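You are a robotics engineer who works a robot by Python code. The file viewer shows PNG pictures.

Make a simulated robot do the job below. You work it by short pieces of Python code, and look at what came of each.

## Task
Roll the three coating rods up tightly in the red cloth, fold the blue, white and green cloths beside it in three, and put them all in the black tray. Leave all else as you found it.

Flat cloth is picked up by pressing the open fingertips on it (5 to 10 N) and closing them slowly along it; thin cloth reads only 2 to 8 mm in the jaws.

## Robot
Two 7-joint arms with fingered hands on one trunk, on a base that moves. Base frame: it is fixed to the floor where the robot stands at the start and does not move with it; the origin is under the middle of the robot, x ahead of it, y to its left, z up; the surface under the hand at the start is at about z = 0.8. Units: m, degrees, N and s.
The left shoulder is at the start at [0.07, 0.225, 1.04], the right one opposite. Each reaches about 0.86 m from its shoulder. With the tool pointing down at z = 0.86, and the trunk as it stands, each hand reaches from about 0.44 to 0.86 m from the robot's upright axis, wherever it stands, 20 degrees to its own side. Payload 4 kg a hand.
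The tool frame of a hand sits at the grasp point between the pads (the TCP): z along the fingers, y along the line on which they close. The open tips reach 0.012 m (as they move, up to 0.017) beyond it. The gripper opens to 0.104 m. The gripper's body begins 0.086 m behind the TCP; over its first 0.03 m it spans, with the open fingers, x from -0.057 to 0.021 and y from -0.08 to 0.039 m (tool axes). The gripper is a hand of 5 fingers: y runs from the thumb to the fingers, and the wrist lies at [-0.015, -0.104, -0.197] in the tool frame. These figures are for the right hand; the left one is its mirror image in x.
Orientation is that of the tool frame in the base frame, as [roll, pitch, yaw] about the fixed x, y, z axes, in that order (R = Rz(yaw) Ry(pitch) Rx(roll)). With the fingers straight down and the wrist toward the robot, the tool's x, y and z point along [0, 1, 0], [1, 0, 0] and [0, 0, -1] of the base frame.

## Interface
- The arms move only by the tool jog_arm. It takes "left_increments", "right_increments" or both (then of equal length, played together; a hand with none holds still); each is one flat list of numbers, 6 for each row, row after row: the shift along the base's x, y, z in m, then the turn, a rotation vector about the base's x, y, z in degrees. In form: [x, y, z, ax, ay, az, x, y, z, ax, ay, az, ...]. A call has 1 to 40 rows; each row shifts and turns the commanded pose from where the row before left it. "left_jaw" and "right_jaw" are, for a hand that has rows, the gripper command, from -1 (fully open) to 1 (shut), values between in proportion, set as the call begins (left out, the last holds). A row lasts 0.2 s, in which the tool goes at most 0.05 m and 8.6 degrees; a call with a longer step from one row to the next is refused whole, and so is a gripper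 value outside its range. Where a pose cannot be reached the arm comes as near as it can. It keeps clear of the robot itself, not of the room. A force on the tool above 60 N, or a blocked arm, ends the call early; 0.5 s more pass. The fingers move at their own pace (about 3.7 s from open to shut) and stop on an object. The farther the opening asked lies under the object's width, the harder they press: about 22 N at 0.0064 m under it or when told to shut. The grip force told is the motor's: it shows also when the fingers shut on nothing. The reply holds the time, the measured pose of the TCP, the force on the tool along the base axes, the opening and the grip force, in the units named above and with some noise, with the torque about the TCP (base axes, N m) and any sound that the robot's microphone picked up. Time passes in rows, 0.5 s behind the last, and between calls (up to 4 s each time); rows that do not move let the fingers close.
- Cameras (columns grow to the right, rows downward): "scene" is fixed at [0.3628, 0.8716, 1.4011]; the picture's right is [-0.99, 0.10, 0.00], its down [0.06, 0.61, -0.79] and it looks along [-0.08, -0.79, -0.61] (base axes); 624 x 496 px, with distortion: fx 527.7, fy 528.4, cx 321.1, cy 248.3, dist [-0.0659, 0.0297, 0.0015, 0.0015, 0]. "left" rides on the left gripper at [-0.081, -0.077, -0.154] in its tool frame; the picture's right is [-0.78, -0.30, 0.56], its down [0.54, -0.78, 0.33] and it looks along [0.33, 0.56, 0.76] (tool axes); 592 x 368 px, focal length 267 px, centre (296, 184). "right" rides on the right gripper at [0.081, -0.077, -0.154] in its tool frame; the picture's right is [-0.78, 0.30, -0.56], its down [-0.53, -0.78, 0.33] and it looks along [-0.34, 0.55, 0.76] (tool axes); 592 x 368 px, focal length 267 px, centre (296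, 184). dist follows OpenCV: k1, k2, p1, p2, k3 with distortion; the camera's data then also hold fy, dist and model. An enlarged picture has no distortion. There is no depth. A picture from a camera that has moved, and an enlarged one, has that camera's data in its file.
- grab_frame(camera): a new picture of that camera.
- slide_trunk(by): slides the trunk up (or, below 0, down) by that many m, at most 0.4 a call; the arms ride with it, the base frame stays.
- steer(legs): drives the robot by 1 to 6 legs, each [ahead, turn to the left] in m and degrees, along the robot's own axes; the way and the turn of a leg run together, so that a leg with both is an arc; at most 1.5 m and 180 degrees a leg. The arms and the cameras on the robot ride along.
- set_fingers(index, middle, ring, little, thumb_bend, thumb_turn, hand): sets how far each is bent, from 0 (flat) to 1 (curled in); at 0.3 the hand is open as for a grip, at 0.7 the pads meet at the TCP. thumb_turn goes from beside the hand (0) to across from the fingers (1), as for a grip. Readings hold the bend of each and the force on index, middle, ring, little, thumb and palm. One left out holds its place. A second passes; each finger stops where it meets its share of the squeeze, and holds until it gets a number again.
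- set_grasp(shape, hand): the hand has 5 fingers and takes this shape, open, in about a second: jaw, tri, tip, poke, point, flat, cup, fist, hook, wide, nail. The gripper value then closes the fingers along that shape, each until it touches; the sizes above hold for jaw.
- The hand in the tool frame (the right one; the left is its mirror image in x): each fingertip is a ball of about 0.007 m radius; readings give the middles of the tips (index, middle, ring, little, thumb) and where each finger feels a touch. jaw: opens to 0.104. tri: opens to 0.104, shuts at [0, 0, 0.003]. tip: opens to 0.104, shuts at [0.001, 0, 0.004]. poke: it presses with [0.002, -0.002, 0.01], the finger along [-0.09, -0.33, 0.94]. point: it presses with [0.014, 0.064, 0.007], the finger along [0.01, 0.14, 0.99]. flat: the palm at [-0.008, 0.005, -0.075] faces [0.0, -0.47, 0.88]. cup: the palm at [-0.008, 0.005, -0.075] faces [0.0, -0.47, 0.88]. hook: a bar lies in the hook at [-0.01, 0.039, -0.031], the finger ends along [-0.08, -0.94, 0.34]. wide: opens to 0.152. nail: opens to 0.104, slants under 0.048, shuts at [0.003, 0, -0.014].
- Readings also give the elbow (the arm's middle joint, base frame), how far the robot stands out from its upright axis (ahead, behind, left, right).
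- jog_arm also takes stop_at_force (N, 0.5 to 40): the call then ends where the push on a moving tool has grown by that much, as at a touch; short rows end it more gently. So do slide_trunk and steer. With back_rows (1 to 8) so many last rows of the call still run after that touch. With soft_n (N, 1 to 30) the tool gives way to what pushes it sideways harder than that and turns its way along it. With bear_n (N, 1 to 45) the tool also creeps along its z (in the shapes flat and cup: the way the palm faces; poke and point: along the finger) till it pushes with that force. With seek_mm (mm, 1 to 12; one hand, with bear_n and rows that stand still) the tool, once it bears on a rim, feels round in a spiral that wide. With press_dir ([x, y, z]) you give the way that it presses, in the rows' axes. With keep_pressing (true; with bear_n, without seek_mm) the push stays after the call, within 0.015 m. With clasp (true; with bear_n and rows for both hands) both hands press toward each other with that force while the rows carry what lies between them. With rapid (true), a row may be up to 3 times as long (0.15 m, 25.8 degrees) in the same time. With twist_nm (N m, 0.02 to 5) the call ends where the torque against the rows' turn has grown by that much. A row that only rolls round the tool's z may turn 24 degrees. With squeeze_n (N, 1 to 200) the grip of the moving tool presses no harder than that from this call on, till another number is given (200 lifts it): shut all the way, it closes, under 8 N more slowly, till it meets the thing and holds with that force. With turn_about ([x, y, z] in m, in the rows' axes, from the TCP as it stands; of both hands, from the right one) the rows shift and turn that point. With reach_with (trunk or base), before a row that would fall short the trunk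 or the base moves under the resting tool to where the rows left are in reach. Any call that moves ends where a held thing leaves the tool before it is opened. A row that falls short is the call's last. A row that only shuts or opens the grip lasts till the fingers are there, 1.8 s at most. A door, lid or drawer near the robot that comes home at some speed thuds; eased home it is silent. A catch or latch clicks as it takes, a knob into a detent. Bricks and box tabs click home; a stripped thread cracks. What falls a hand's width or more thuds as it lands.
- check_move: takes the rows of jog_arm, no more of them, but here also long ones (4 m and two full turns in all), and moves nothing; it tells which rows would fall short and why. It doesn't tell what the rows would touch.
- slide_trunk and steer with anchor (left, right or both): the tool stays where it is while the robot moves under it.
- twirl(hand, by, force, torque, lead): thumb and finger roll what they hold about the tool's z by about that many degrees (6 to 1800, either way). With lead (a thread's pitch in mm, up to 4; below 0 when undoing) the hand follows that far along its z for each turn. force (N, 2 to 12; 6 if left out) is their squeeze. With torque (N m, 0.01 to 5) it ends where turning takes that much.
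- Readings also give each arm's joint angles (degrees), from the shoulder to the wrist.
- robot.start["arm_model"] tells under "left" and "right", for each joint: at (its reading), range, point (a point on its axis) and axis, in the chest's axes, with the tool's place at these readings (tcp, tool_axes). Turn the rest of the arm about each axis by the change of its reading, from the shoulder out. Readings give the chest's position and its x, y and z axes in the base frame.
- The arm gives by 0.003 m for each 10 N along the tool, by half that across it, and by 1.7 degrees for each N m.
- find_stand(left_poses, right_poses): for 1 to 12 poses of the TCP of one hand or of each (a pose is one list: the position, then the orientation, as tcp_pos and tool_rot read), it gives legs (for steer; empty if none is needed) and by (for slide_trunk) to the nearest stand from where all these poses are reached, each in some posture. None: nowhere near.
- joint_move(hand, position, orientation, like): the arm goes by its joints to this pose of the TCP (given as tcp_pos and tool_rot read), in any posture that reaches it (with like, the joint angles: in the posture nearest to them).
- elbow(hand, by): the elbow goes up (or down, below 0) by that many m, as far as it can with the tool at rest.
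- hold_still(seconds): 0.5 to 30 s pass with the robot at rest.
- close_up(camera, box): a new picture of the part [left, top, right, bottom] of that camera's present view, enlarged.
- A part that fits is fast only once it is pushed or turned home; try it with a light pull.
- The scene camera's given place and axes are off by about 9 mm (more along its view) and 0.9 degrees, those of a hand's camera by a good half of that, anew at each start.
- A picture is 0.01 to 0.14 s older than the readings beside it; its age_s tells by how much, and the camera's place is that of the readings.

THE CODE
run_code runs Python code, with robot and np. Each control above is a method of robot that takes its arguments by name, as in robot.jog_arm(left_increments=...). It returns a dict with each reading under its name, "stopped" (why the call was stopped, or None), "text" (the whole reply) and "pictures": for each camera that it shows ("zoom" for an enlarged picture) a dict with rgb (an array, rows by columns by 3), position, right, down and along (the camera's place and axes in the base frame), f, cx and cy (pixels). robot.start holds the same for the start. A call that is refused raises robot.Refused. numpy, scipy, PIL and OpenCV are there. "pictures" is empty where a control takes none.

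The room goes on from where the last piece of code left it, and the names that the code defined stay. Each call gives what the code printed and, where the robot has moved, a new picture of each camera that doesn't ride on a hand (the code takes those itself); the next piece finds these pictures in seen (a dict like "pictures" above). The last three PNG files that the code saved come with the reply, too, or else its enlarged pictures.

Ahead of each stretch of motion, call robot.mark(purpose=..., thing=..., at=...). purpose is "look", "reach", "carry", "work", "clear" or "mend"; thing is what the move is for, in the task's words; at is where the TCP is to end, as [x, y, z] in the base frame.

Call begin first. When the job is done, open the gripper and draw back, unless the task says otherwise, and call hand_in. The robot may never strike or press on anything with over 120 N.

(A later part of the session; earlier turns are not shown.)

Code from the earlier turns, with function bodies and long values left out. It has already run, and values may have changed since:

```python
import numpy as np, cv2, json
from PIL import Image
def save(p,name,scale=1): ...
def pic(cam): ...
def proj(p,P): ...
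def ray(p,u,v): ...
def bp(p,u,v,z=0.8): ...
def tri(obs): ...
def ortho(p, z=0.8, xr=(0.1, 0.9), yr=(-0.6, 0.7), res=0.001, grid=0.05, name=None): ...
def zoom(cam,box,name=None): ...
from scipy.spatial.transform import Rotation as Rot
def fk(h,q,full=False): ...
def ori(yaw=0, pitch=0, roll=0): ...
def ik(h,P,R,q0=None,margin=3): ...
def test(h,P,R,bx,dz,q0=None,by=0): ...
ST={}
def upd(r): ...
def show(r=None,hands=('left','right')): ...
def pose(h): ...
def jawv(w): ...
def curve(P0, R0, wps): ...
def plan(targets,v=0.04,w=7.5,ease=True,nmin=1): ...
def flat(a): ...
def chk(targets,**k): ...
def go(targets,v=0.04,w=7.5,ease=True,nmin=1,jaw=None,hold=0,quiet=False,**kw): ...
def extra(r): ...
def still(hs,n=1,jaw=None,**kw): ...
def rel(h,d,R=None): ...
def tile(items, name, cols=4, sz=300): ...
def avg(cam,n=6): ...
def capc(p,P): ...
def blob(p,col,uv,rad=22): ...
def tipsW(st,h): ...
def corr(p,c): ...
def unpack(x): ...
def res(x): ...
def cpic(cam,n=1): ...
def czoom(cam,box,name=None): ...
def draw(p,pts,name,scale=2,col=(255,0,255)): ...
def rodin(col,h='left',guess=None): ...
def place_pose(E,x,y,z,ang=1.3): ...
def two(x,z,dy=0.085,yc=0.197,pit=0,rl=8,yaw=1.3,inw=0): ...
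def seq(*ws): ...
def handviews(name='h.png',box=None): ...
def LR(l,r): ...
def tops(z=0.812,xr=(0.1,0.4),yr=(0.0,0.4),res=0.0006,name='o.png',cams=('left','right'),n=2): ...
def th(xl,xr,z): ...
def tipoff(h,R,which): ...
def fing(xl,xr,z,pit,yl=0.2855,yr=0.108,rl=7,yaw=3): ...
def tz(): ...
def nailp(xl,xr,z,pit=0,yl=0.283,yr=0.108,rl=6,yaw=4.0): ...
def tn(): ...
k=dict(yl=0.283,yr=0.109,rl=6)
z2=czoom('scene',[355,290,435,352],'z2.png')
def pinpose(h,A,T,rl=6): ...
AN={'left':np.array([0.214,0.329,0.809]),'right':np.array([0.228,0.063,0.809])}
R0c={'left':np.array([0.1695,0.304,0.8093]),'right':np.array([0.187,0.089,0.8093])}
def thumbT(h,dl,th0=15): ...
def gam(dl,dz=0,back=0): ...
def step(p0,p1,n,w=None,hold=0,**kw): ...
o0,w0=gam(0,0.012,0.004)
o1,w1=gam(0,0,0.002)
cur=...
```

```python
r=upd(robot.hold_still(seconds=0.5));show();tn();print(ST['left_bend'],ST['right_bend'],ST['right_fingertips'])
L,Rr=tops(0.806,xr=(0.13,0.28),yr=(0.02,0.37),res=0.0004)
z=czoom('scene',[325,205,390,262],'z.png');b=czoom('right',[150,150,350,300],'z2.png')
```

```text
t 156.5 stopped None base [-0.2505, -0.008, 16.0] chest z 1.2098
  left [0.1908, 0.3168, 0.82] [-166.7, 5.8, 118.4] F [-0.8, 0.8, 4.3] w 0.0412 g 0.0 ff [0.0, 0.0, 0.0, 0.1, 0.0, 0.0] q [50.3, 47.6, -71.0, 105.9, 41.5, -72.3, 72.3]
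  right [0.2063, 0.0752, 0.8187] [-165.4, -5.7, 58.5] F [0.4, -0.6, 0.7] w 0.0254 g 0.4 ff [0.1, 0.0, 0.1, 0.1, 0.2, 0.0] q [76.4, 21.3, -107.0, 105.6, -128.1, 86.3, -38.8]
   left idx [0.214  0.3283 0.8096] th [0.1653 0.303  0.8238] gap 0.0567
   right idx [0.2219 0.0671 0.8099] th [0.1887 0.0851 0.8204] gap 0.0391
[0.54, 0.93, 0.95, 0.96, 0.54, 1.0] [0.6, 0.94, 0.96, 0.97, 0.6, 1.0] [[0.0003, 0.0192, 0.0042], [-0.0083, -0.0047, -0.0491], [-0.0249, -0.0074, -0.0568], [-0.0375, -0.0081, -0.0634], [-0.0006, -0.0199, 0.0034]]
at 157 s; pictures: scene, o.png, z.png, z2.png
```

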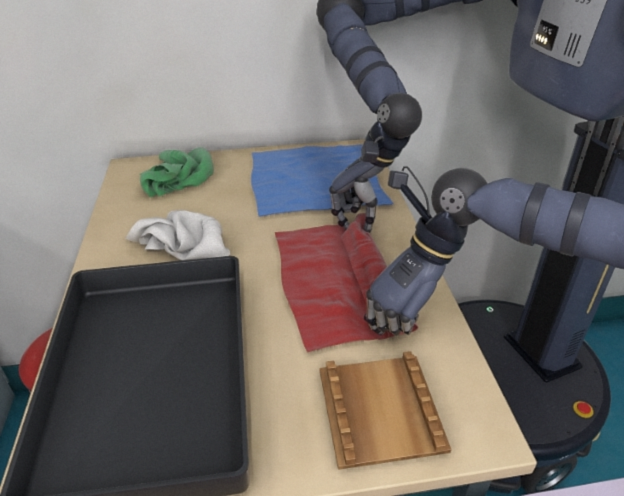

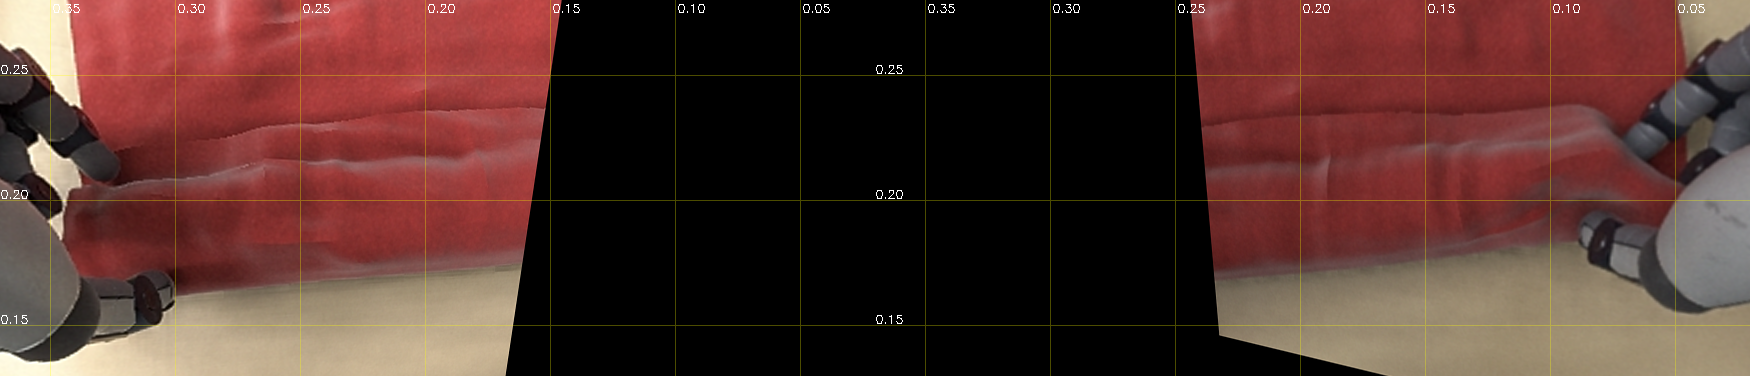

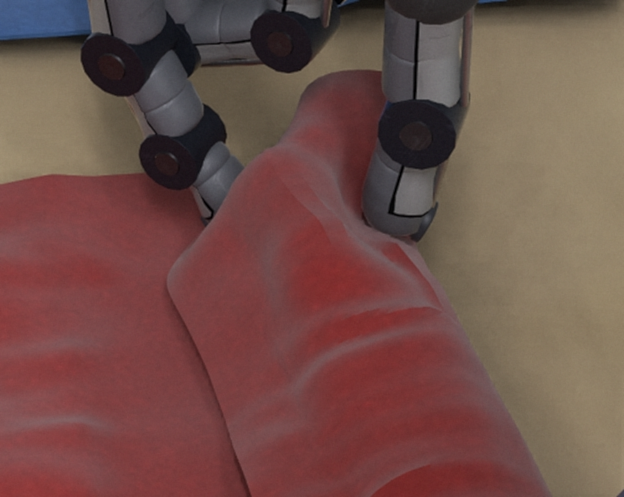

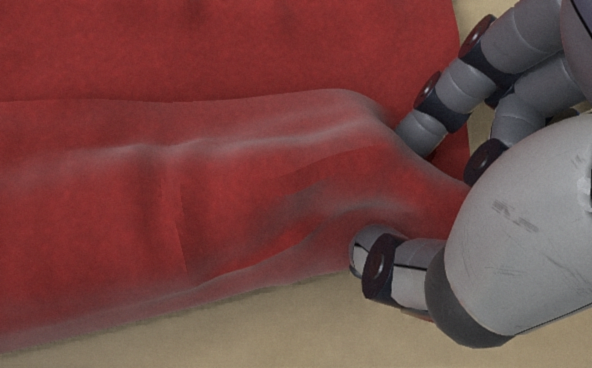

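```python
robot.mark(purpose='mend',thing='hem of the red cloth',at=[0.18,0.283,0.82])
def about_thumb(h,T,dp):
    P,R=pose(h);t=np.array(ST[h+'_fingertips'][4]);ax=np.cross([0,0,1.],R[:,1]);ax/=np.linalg.norm(ax)
    R2=Rot.from_rotvec(ax*np.radians(dp)).as_matrix()@R;return (np.array(T)-R2@t,R2)
r=go(seq(LR(about_thumb('left',[0.170,0.303,0.8243],-11),about_thumb('right',[0.197,0.087,0.8243],-14)),LR(about_thumb('left',[0.182,0.303,0.8238],-12),about_thumb('right',[0.213,0.088,0.8238],-15))),v=0.005,w=4);tn()
r=go(seq(LR(rel('left',[0,0,0.012]),rel('right',[0,0,0.012])),fing(0.225,0.232,0.855,3,yaw=5,**k)),v=0.016,w=7)
for h in('left','right'): r=upd(robot.set_grasp(shape='jaw',hand=h))
L,Rr=tops(0.806,xr=(0.14,0.30),yr=(0.02,0.37),res=0.0004)
z=czoom('scene',[310,205,440,355],'z.png');z2=czoom('scene',[350,290,430,352],'z2.png')
```

```text
t 158.1 stopped stopped in row 6 (right hand): the held thing left the tool; the commanded pose is now the measured one base [-0.2505, -0.008, 16.0] chest z 1.2088
  left [0.1977, 0.3172, 0.8249] [-177.7, 5.8, 117.2] F [0.8, 0.5, 2.0] w 0.0419 g 0.0 ff [0.0, 0.1, 0.1, 0.0, 0.1, 0.0] q [48.5, 49.1, -73.3, 111.6, 26.9, -70.5, 80.1]
  right [0.219, 0.0779, 0.8271] [-179.5, -5.8, 59.9] F [-0.8, -0.2, 0.8] w 0.0385 g 0.0 ff [0.0, 0.1, 0.0, 0.1, 0.0, 0.0] q [78.1, 14.0, -111.5, 104.4, -134.0, 96.8, -33.1]
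   left idx [0.2232 0.3292 0.8194] th [0.172  0.3033 0.8231] gap 0.0575
   right idx [0.2419 0.0652 0.8234] th [0.1961 0.0921 0.8246] gap 0.0531
t 160.0 stopped None base [-0.2505, -0.008, 16.0] chest z 1.2088
  left [0.2126, 0.2832, 0.8345] [-177.0, 5.8, 95.0] F [0.6, 1.3, 0.1] w 0.041 g 0.0 ff [0.0, 0.1, 0.0, 0.0, 0.1, 0.1] q [52.9, 48.0, -75.1, 108.5, 38.4, -59.2, 56.9]
  right [0.2198, 0.1094, 0.8345] [-176.9, -5.9, 95.1] F [0.3, -1.7, 0.5] w 0.0391 g 0.1 ff [0.0, 0.0, 0.1, 0.0, 0.0, 0.1] q [84.4, 18.9, -116.6, 108.8, -141.1, 73.4, -59.7]
at 165 s; pictures: scene, o.png, z.png, z2.png
```

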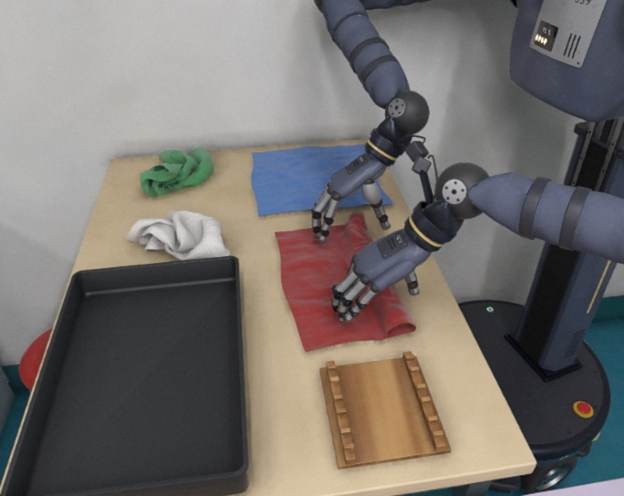

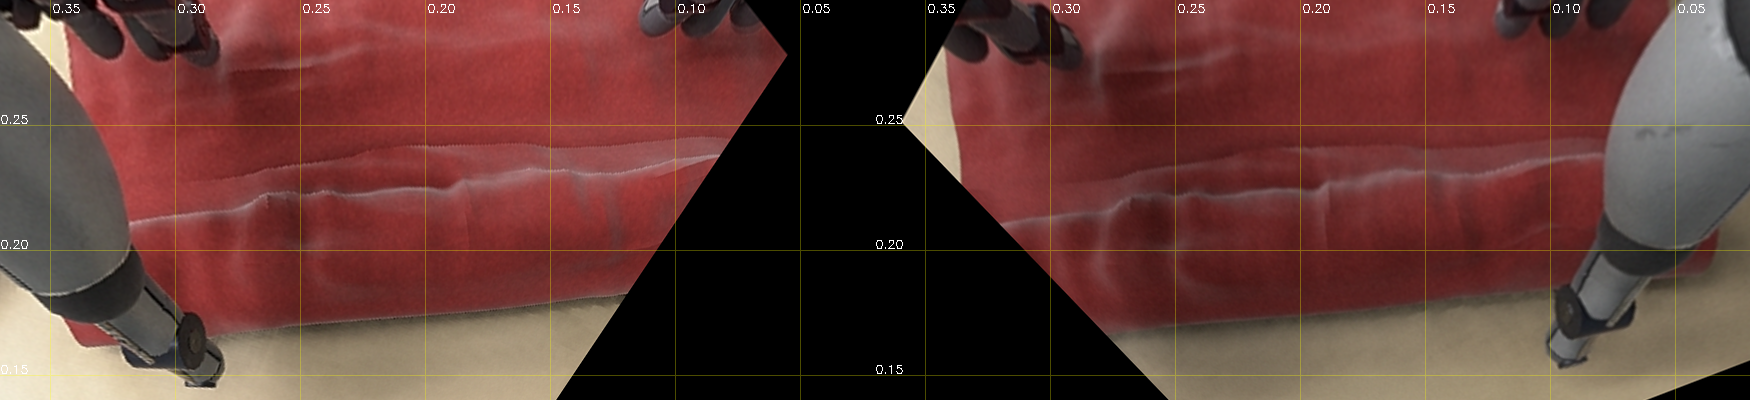

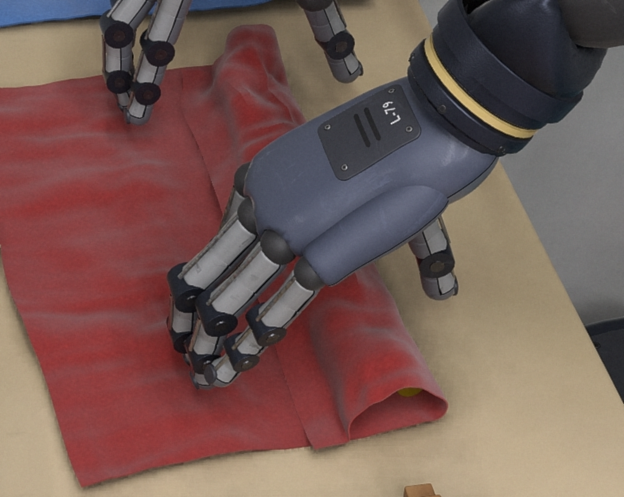

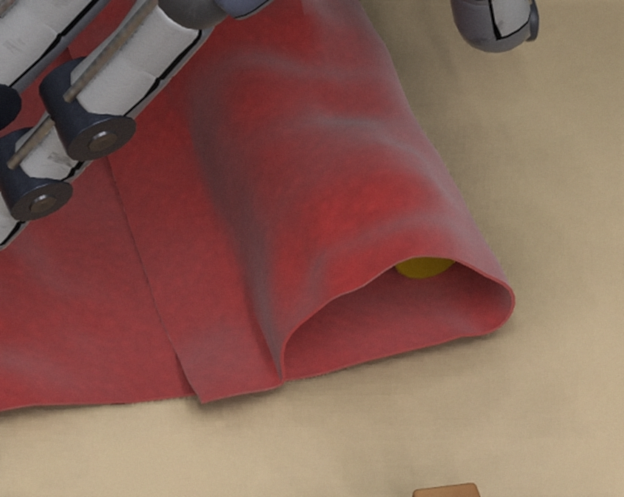

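```python
robot.mark(purpose='work',thing='rods in the red cloth',at=[0.172,0.283,0.82])
cl,cr=0.2125,0.2275
def fl(dx,z): return fing(cl+dx,cr+dx,z,3,yaw=5,**k)
r=go(seq(fl(-0.003,0.838),fl(-0.003,0.8285)),v=[0.018,0.005]);tz()
z=czoom('scene',[350,290,430,352],'z0.png')
r=go(seq(fl(0.0,0.8258),fl(0.006,0.824),fl(0.011,0.8205)),v=0.003,ease=False);tz()
z=czoom('scene',[350,290,430,352],'z1.png')
L,Rr=tops(0.806,xr=(0.14,0.30),yr=(0.02,0.37),res=0.0004)
```

```text
t 166.8 stopped None base [-0.2505, -0.008, 16.0] chest z 1.2097
  left [0.1539, 0.2823, 0.8352] [-177.1, 6.4, 95.1] F [-0.1, 0.7, 0.9] w 0.0961 g 0.0 ff [0.0, 0.0, 0.0, 0.0, 0.0, 0.0] q [49.1, 55.7, -76.3, 119.7, 33.7, -59.3, 62.9]
  right [0.1683, 0.1094, 0.8345] [-176.9, -6.0, 95.0] F [1.3, 0.3, 1.0] w 0.1017 g 0.0 ff [0.0, 0.0, 0.1, 0.1, 0.0, 0.0] q [82.6, 16.2, -116.9, 115.3, -143.3, 80.7, -52.9]
   left x [0.2094 0.2111 0.2106 0.0955] z [0.8284 0.8271 0.8298 0.8373] gap 0.1148
   right x [0.2257 0.2276 0.2288 0.1091] z [0.8293 0.8257 0.8286 0.8355] gap 0.1175
t 169.1 stopped None base [-0.2505, -0.008, 16.0] chest z 1.2097
  left [0.1666, 0.2836, 0.828] [-177.2, 5.9, 94.6] F [0.4, 0.7, 0.9] w 0.0961 g 0.0 ff [0.1, 0.0, 0.0, 0.1, 0.0, 0.0] q [49.4, 53.9, -76.5, 116.6, 33.9, -58.4, 61.2]
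  right [0.1806, 0.1084, 0.8283] [-177.4, -5.9, 95.0] F [-1.1, -0.2, 1.6] w 0.1017 g 0.1 ff [0.0, 0.0, 0.1, 0.0, 0.1, 0.1] q [82.3, 16.7, -117.5, 113.5, -144.1, 79.0, -53.9]
   left x [0.2221 0.2239 0.2236 0.1081] z [0.8212 0.82   0.8229 0.83  ] gap 0.1149
   right x [0.2381 0.24   0.2411 0.1214] z [0.8236 0.82   0.8229 0.8288] gap 0.1176
at 171 s; pictures: scene, z0.png, z1.png, o.png
```

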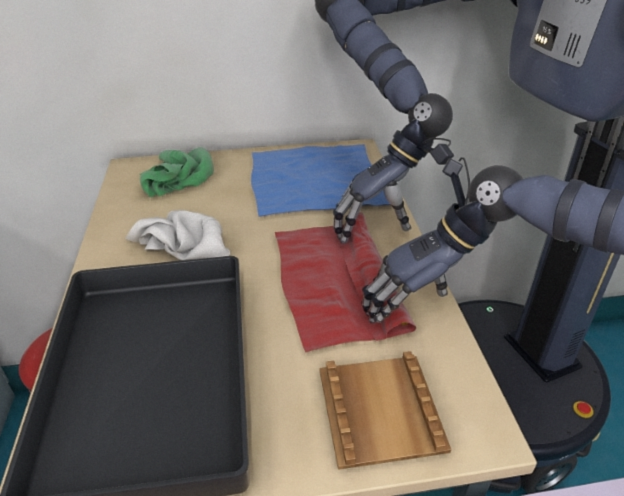

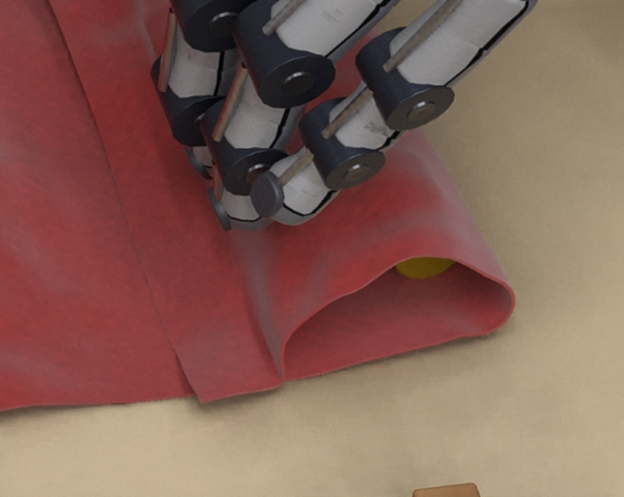

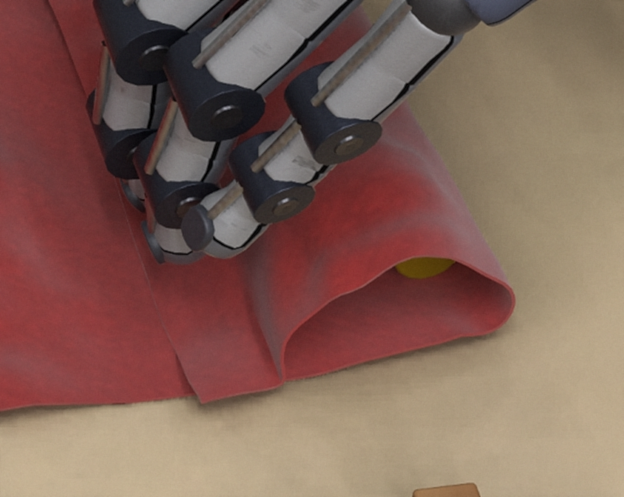

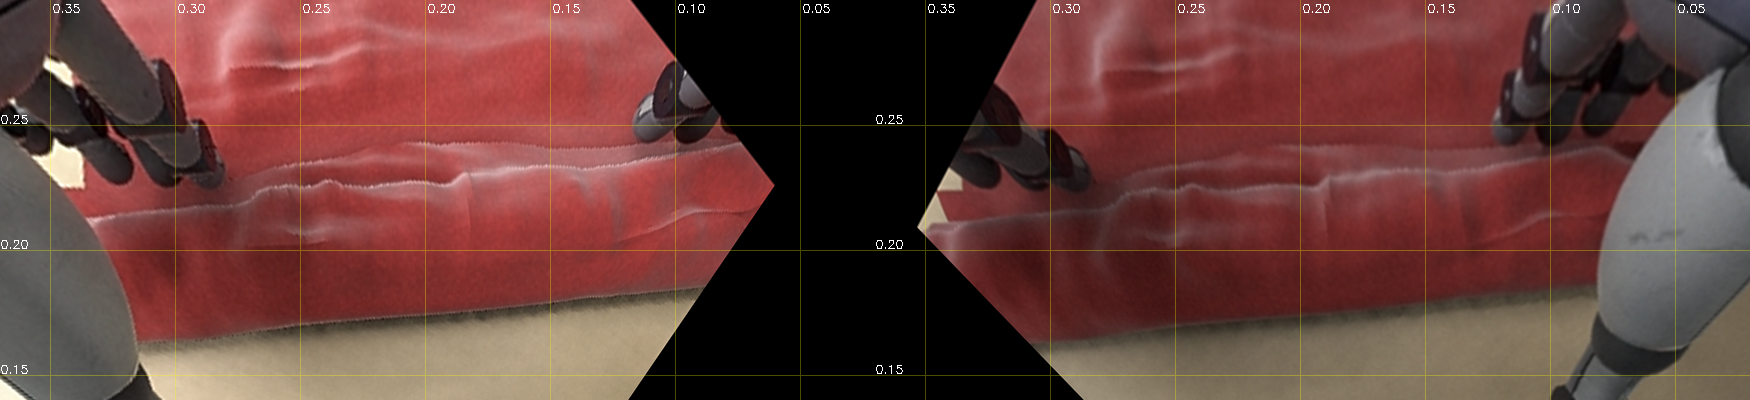

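```python
def fl2(dx,z,dzr=0.001):
    a=fing(cl+dx,cr+dx,z,3,yaw=5,**k);a['right']=(a['right'][0]+[0,0,dzr],a['right'][1]);return a
r=go(seq(fl2(0.006,0.830),fl2(-0.005,0.831),fl2(-0.005,0.8238)),v=0.005);tz()
z=czoom('scene',[350,290,430,352],'z0.png')
r=go(seq(fl2(0.001,0.8222),fl2(0.007,0.819)),v=0.003,ease=False);tz()
z=czoom('scene',[350,290,430,352],'z1.png')
L,Rr=tops(0.806,xr=(0.14,0.30),yr=(0.02,0.37),res=0.0004)
```

```text
t 174.8 stopped None base [-0.2505, -0.008, 16.0] chest z 1.2097
  left [0.151, 0.2826, 0.8315] [-176.6, 5.8, 95.2] F [-0.1, -0.8, 0.1] w 0.0961 g 0.0 ff [0.0, 0.0, 0.1, 0.0, 0.0, 0.2] q [48.5, 55.5, -76.1, 119.7, 33.3, -60.0, 62.7]
  right [0.164, 0.1094, 0.8315] [-176.9, -6.0, 95.0] F [0.8, 0.0, 0.9] w 0.1017 g 0.1 ff [0.0, 0.0, 0.0, 0.0, 0.0, 0.0] q [82.0, 15.8, -117.1, 115.5, -143.8, 81.2, -52.3]
   left x [0.2079 0.2081 0.2076 0.0926] z [0.8253 0.823  0.8259 0.8341] gap 0.1154
   right x [0.2214 0.2233 0.2245 0.1048] z [0.8263 0.8227 0.8256 0.8325] gap 0.1175
t 176.8 stopped None base [-0.2505, -0.008, 16.0] chest z 1.2097
  left [0.1627, 0.2833, 0.826] [-177.1, 5.9, 95.1] F [-0.1, -0.8, 0.4] w 0.0961 g 0.1 ff [0.0, 0.0, 0.0, 0.0, 0.1, 0.1] q [48.5, 54.1, -76.0, 117.2, 33.0, -58.9, 62.0]
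  right [0.1763, 0.1088, 0.8266] [-176.9, -6.0, 95.0] F [-0.4, 0.3, 1.8] w 0.1017 g 0.1 ff [0.1, 0.0, 0.0, 0.1, 0.1, 0.0] q [82.0, 16.6, -117.4, 113.6, -143.9, 79.1, -53.7]
   left x [0.2197 0.2199 0.2194 0.1043] z [0.8203 0.8179 0.8208 0.8281] gap 0.1155
   right x [0.2337 0.2356 0.2368 0.1171] z [0.8214 0.8178 0.8207 0.8276] gap 0.1175
at 179 s; pictures: scene, z0.png, z1.png, o.png
```

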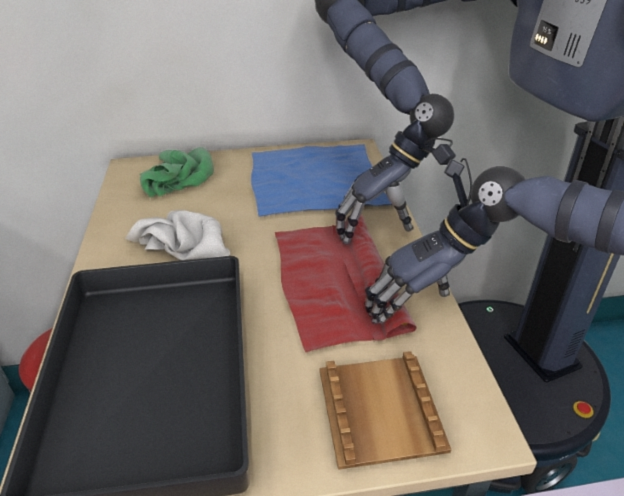

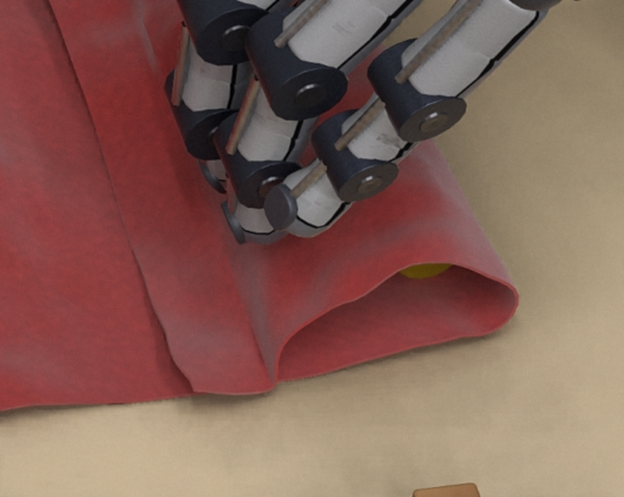

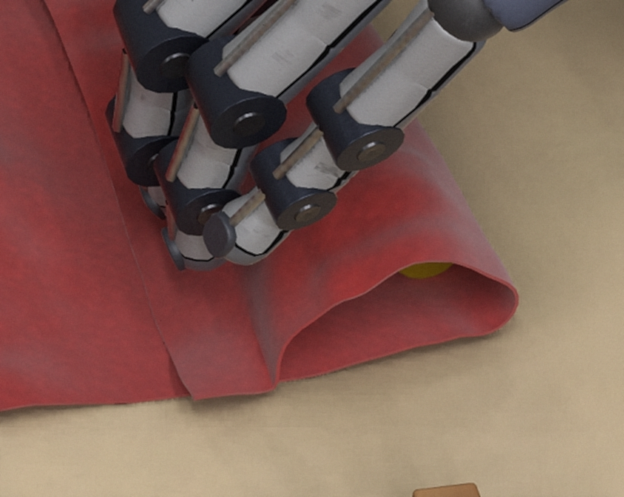

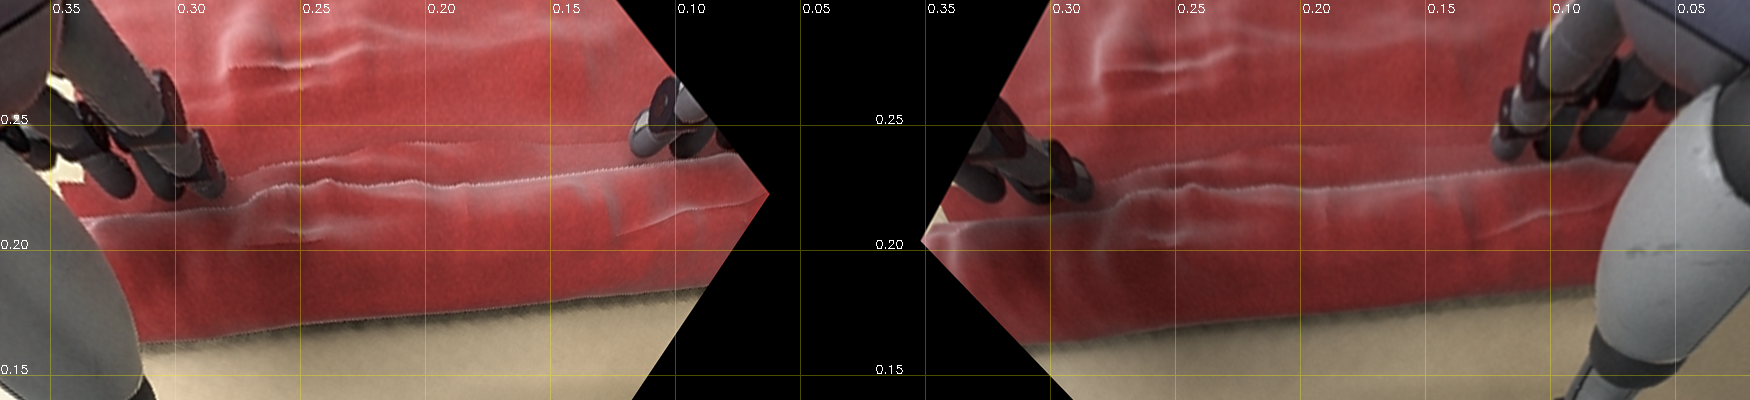

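```python
robot.mark(purpose='work',thing='hem of the red cloth',at=[0.157,0.283,0.819])
r=go(seq(fing(0.2225,0.2375,0.8125,3,yaw=5,**k),fing(0.2145,0.230,0.812,3,yaw=5,**k)),v=0.004,ease=False)
robot.mark(purpose='reach',thing='far edge of the red cloth',at=[0.315,0.29,0.813])
r=go(seq(LR(rel('left',[0.006,0,0.012]),rel('right',[0.006,0,0.012])),LR(([0.24,0.288,0.855],ori(5,0,-4)),([0.255,0.104,0.855],ori(5,0,4))),LR(([0.313,0.296,0.835],ori(6,-1,-3)),([0.328,0.104,0.835],ori(3,-1,3)))),v=[0.012,0.03,0.03],jaw={'left':jawv(0.03),'right':jawv(0.03)})
L,Rr=tops(0.803,xr=(0.14,0.40),yr=(0.02,0.37),res=0.0005)
z=czoom('scene',[290,205,430,355],'z.png');z2=czoom('scene',[350,290,430,352],'z2.png');tz()
```

```text
t 180.4 stopped None base [-0.2505, -0.008, 16.0] chest z 1.2097
  left [0.1577, 0.283, 0.8197] [-177.1, 6.4, 95.1] F [0.1, 0.1, 0.4] w 0.0961 g 0.1 ff [0.0, 0.0, 0.1, 0.0, 0.0, 0.0] q [47.2, 54.5, -76.0, 117.3, 32.1, -57.7, 62.5]
  right [0.1714, 0.1094, 0.8192] [-177.0, -6.0, 95.0] F [2.5, -0.9, 1.0] w 0.1017 g 0.0 ff [0.0, 0.0, 0.1, 0.1, 0.1, 0.0] q [81.0, 15.9, -117.9, 113.3, -145.0, 79.4, -52.8]
t 182.6 stopped None base [-0.2505, -0.008, 16.0] chest z 1.2087
  left [0.3129, 0.2954, 0.8347] [179.4, 3.1, 95.7] F [1.6, 0.4, 0.7] w 0.0297 g 0.0 ff [0.0, 0.0, 0.1, 0.0, 0.1, 0.1] q [58.1, 36.0, -74.7, 88.0, 39.2, -55.4, 49.5]
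  right [0.3284, 0.1042, 0.8352] [179.0, -3.1, 93.3] F [-0.8, 0.2, -0.2] w 0.029 g 0.0 ff [0.0, 0.0, 0.0, 0.0, 0.0, 0.0] q [85.6, 18.6, -116.5, 91.9, -138.2, 65.3, -71.0]
   left x [0.3355 0.3339 0.3331 0.2899] z [0.8313 0.8299 0.8332 0.8312] gap 0.0448
   right x [0.3494 0.3512 0.3516 0.3062] z [0.8307 0.8309 0.8331 0.8317] gap 0.0441
at 183 s; pictures: scene, o.png, z.png, z2.png
```

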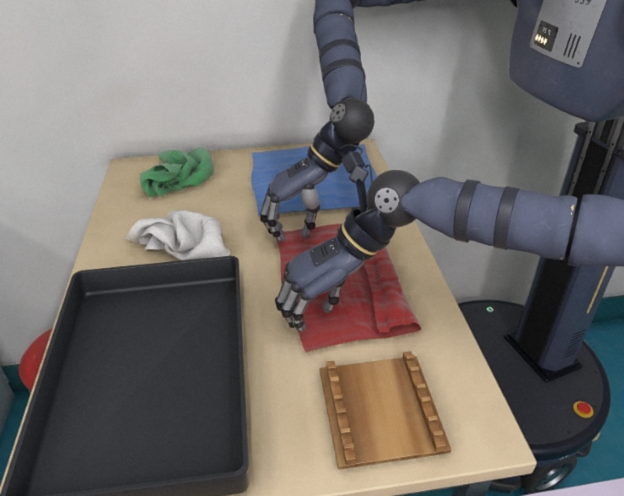

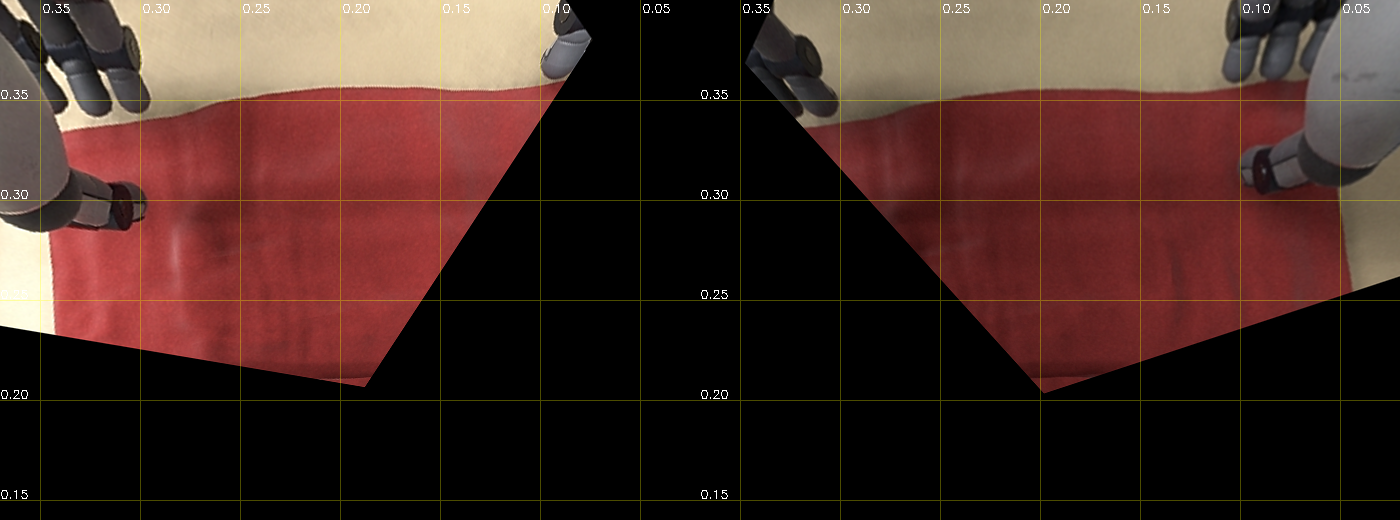

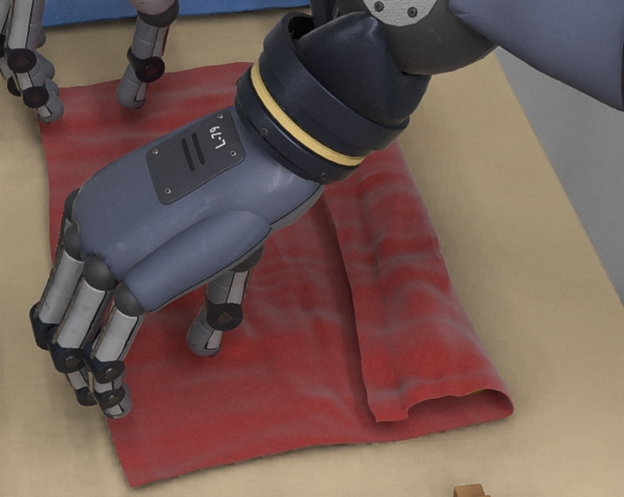

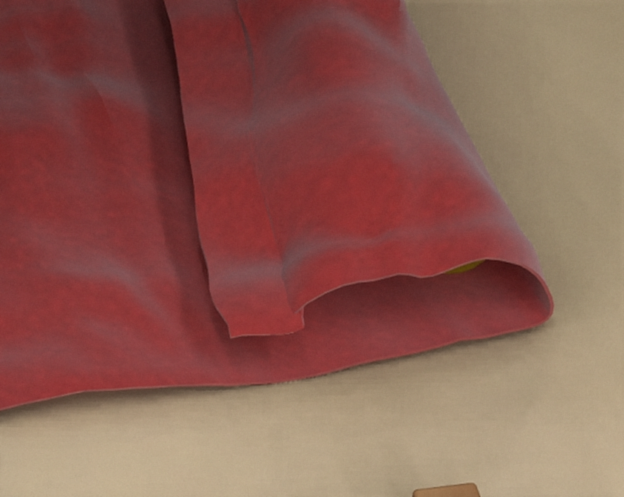

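```python
r=go(seq(LR(([0.314,0.296,0.8142],None),([0.329,0.104,0.8135],None))),v=0.008)
robot.mark(purpose='work',thing='far edge of the red cloth',at=[0.137,0.292,0.83])
r=still(['left','right'],5,bear_n=7);tz()
rows=flat([[-0.001,0,0,0,0,0]]*4+[[0]*6]*3)
r=upd(robot.jog_arm(left_increments=rows,right_increments=rows,left_jaw=1,right_jaw=1,bear_n=7,squeeze_n=15));show();extra(r);tz()
def tail(dx,dz,pit=0):
    return LR(([0.205+dx,0.296+0.06*(dx-0.1),0.808+dz],ori(5,pit,-4)),([0.221+dx,0.103+0.06*(dx-0.1),0.808+dz],ori(5,pit,4)))
r=go(seq(tail(0.085,0.025),tail(0.05,0.058)),v=0.014)
L,Rr=handviews();z2=czoom('scene',[320,280,430,355],'z2.png')
```

```text
t 183.9 stopped None base [-0.2505, -0.008, 16.0] chest z 1.2092
  left [0.3142, 0.296, 0.8142] [179.3, 3.0, 95.8] F [0.7, 1.1, 0.9] w 0.0297 g 0.1 ff [0.0, 0.0, 0.1, 0.1, 0.0, 0.0] q [57.1, 35.1, -76.2, 85.4, 37.9, -52.5, 50.2]
  right [0.3287, 0.1037, 0.8134] [178.9, -3.1, 93.2] F [0.1, -0.5, 3.3] w 0.0299 g 0.1 ff [0.1, 0.0, 0.1, 0.0, 0.0, 0.0] q [83.1, 17.8, -117.4, 89.6, -140.5, 63.9, -69.9]
t 185.1 stopped None base [-0.2505, -0.008, 16.0] chest z 1.2092
  left [0.3145, 0.2959, 0.814] [179.1, 3.0, 95.7] F [-0.1, 1.4, 7.0] w 0.0299 g 0.1 ff [0.0, 0.0, 0.1, 0.0, 0.1, 0.0] q [57.1, 34.9, -76.2, 85.0, 37.9, -52.3, 50.0]
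  right [0.3287, 0.1036, 0.8136] [178.9, -3.2, 93.2] F [0.4, -0.5, 8.2] w 0.0283 g 0.1 ff [0.0, 0.0, 0.0, 0.0, 0.0, 0.1] q [83.0, 17.7, -117.4, 89.3, -140.5, 63.7, -70.0]
   left x [0.3371 0.3356 0.3347 0.2915] z [0.8107 0.8094 0.8127 0.8104] gap 0.0448
   right x [0.3504 0.3515 0.3519 0.306 ] z [0.8108 0.8093 0.8115 0.8092] gap 0.0449
t 188.4 stopped None base [-0.2504, -0.008, 16.0] chest z 1.2091
  left [0.3112, 0.2948, 0.8142] [178.8, 2.8, 95.6] F [0.5, -0.5, 6.6] w 0.0 g 14.8 ff [0.0, 0.0, 0.1, 0.0, 0.2, 0.1] q [56.6, 35.4, -76.1, 86.3, 36.7, -52.6, 50.9]
  right [0.3251, 0.1045, 0.8138] [178.7, -3.2, 93.3] F [1.9, 1.6, 6.9] w 0.0 g 14.9 ff [0.1, 0.1, 0.1, 0.0, 0.0, 0.1] q [83.0, 17.7, -117.4, 90.0, -140.9, 64.3, -69.4]
   left x [0.3147 0.3134 0.3085 0.3038] z [0.8107 0.8093 0.8135 0.8104] gap 0.0102
   right x [0.3298 0.3273 0.3256 0.3182] z [0.8112 0.8088 0.8124 0.8103] gap 0.0103
t 190.1 stopped None base [-0.2505, -0.008, 16.0] chest z 1.2091
  left [0.2537, 0.2926, 0.8608] [-179.9, 4.0, 95.1] F [0.7, -3.6, -0.4] w 0.0 g 15.2 ff [0.1, 0.0, 0.0, 0.1, 0.0, 0.0] q [56.7, 44.8, -73.7, 103.7, 39.3, -60.3, 54.1]
  right [0.2705, 0.0997, 0.8625] [180.0, -3.8, 94.8] F [1.2, 3.2, -0.6] w 0.0 g 14.8 ff [0.0, 0.1, 0.0, 0.0, 0.0, 0.0] q [88.1, 21.1, -115.4, 105.3, -138.5, 72.3, -66.1]
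at 190 s; pictures: scene, h.png, z2.png
```

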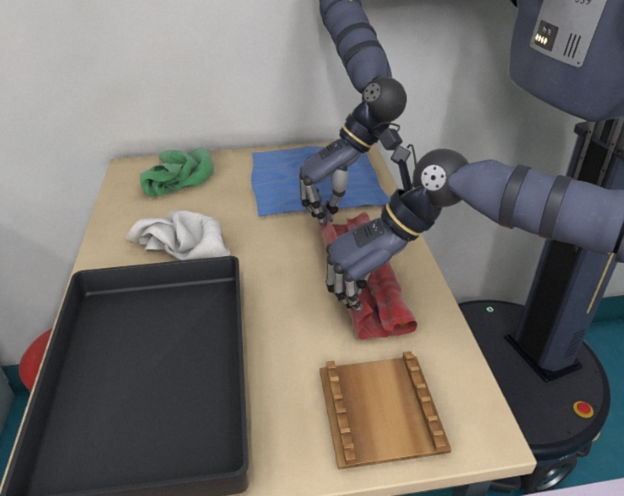

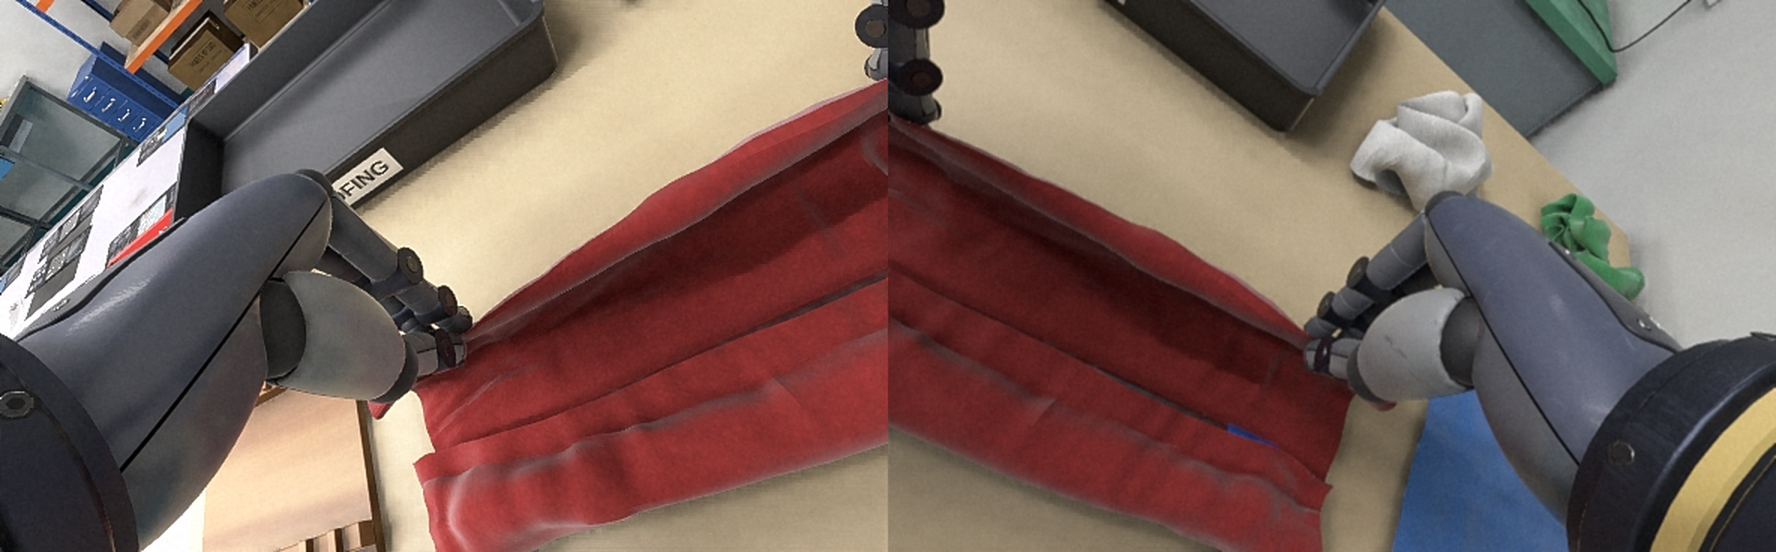

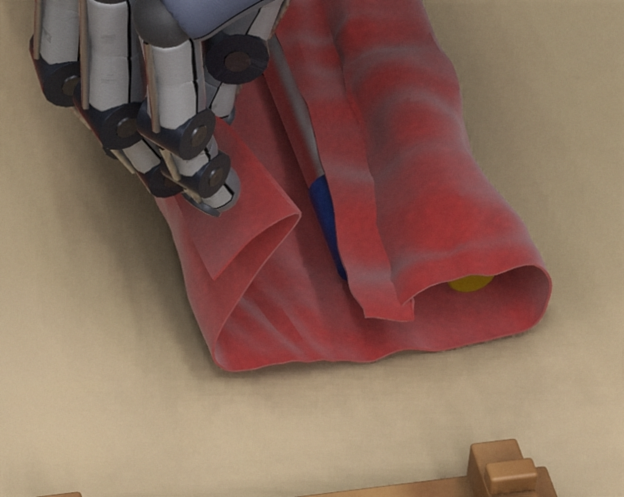

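```python
import time
print(pose('left'), pose('right'))
czoom('scene',[300,205,440,355],'a.png')
handviews()
```

```text
(array([0.2537, 0.2926, 0.8608]), array([[-0.08867775,  0.99605037,  0.00446252],
       [ 0.99361476,  0.0887729 , -0.06963536],
       [-0.06975647, -0.00174108, -0.99756253]])) (array([0.2705, 0.0997, 0.8625]), array([[-8.34938749e-02,  9.96492859e-01, -5.54565705e-03],
       [ 9.94302038e-01,  8.36778433e-02,  6.60414685e-02],
       [ 6.62739004e-02,  1.17961196e-16, -9.97801468e-01]]))
at 190 s; pictures: a.png, h.png
```

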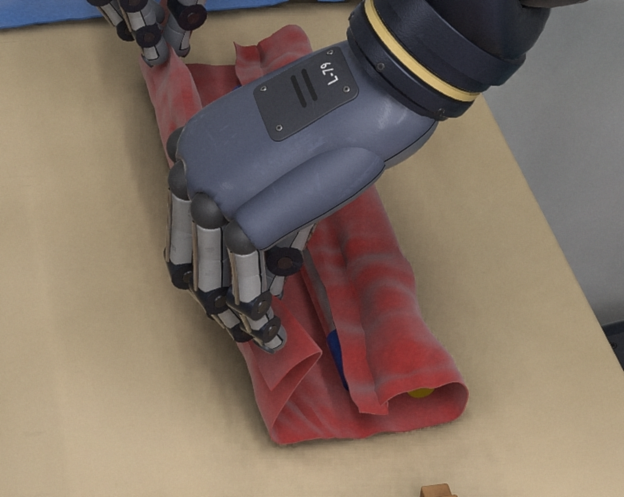

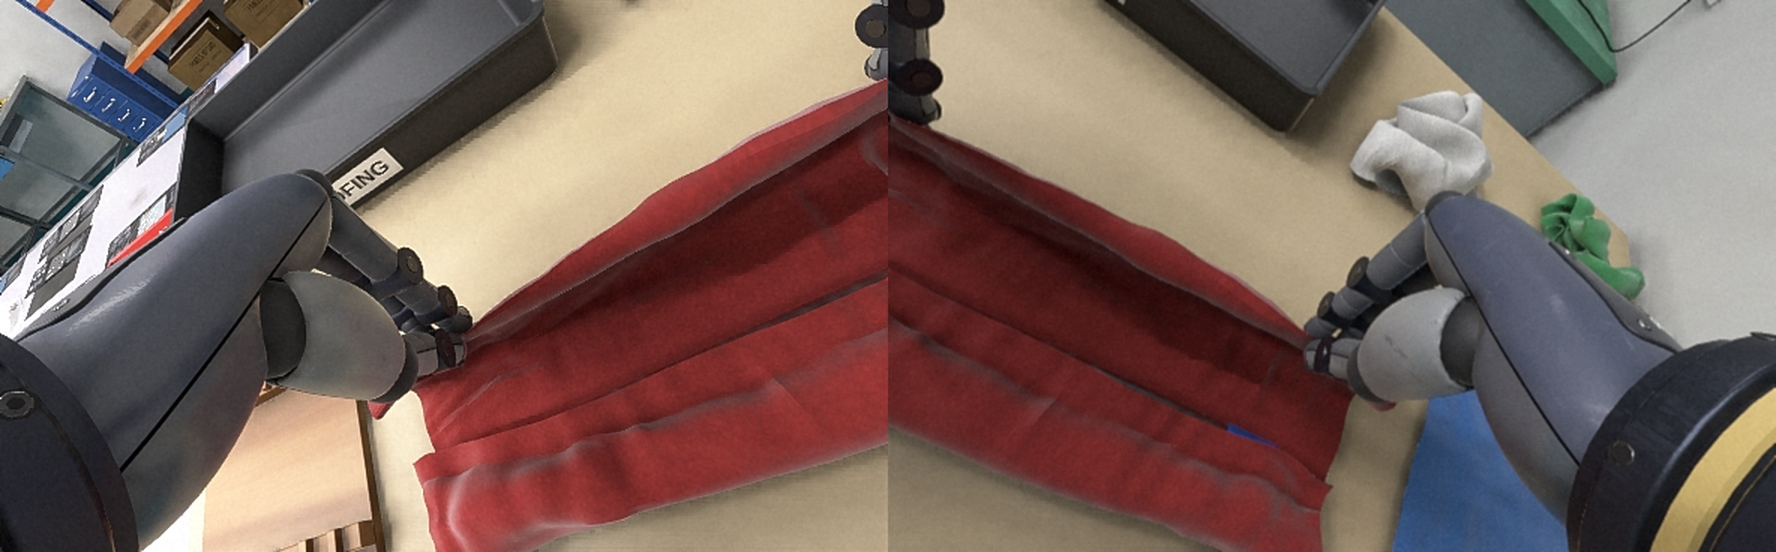

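```python
robot.mark(purpose='work',thing='red cloth',at=[0.165,0.288,0.86])
r=go(seq(tail(0.0,0.070),tail(-0.042,0.054)),v=0.014)
czoom('scene',[300,205,440,355],'a.png')
handviews()
```

```text
t 192.1 stopped None base [-0.2505, -0.008, 16.0] chest z 1.2089
  left [0.1628, 0.2874, 0.8616] [-179.9, 4.0, 95.1] F [1.3, -2.0, 1.4] w 0.0 g 15.4 ff [0.1, 0.0, 0.1, 0.0, 0.1, 0.0] q [50.8, 55.9, -74.5, 122.3, 32.5, -63.1, 62.9]
  right [0.179, 0.0946, 0.8616] [180.0, -3.7, 94.7] F [1.0, 3.1, 1.4] w 0.0 g 15.3 ff [0.1, 0.0, 0.0, 0.1, 0.0, 0.0] q [85.9, 17.6, -116.1, 118.8, -141.8, 85.2, -53.8]
at 192 s; pictures: scene, a.png, h.png
```

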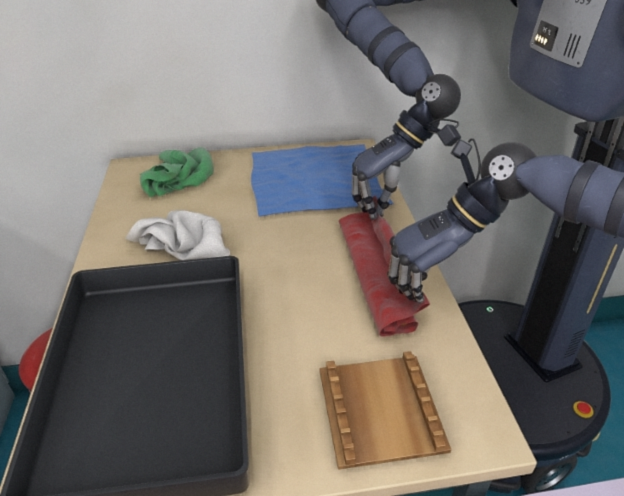

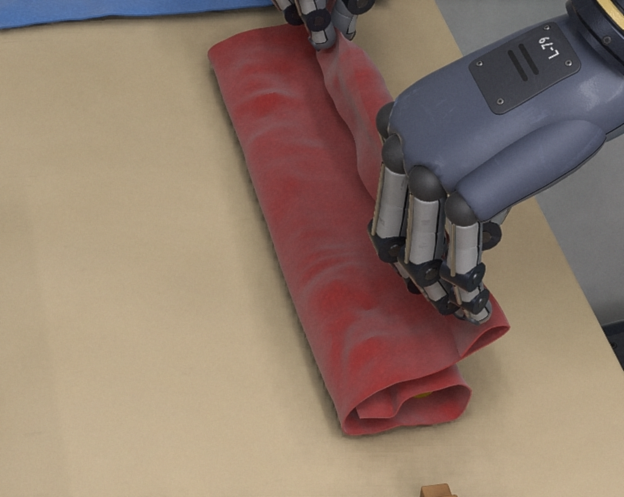

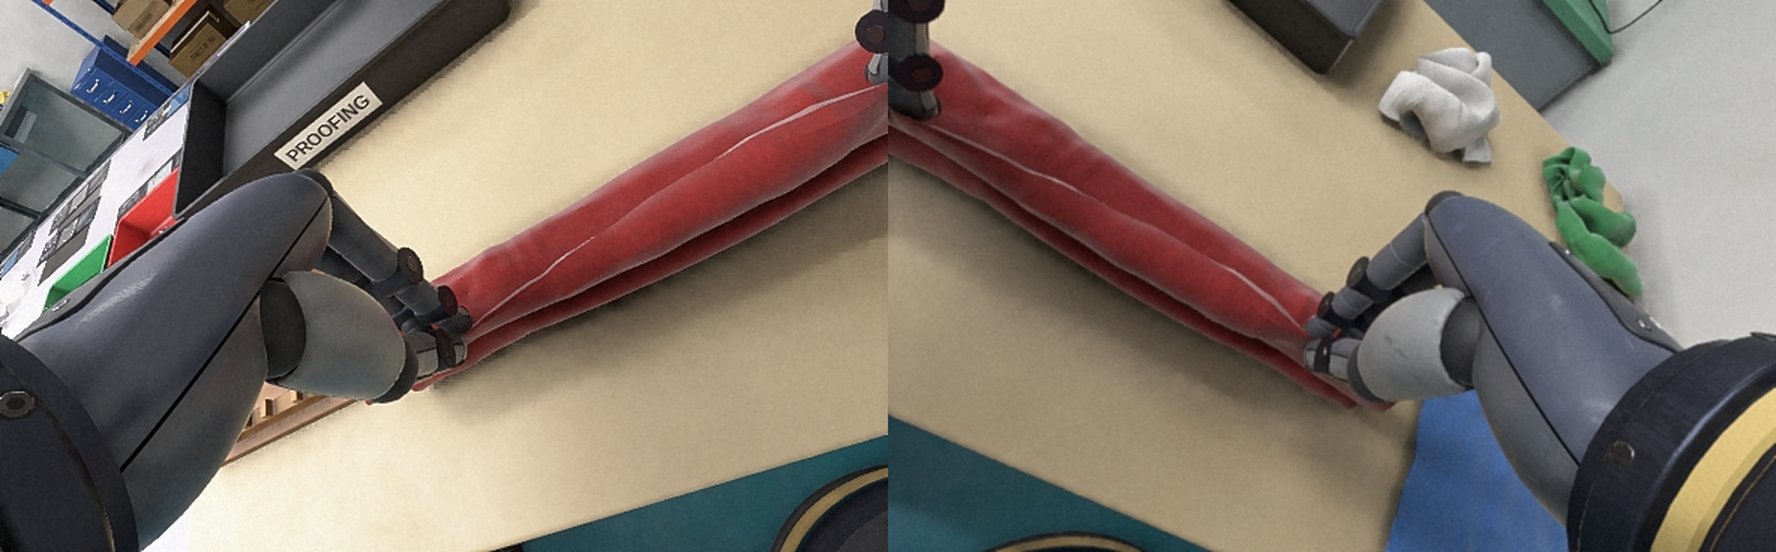

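```python
p=czoom('scene',[368,285,438,345],'a.png')
im=np.array(Image.open('a.png'));print(im.shape)
# draw scale marks on the end plane
def grid_end(p,y,xs,zs,name):
    im=np.ascontiguousarray(p['rgb'].copy())
    for x in xs:
        for z in zs:
            u,v=proj(p,np.array([x,y+0.087*(x-0.2),z]))
            cv2.circle(im,(int(u),int(v)),2,(0,255,255) if z>0.803 else (255,255,0),-1)
        u,v=proj(p,np.array([x,y+0.087*(x-0.2),zs[0]]))
        cv2.putText(im,'%d'%round(x*1000),(int(u)-12,int(v)+18),0,0.4,(0,0,0),1)
    Image.fromarray(im).save(name)
grid_end(p,0.345,np.arange(0.14,0.245,0.01),[0.802,0.812,0.822,0.832,0.842],'b.png')
```

```text
(497, 624, 3)
at 192 s; pictures: a.png, b.png
```

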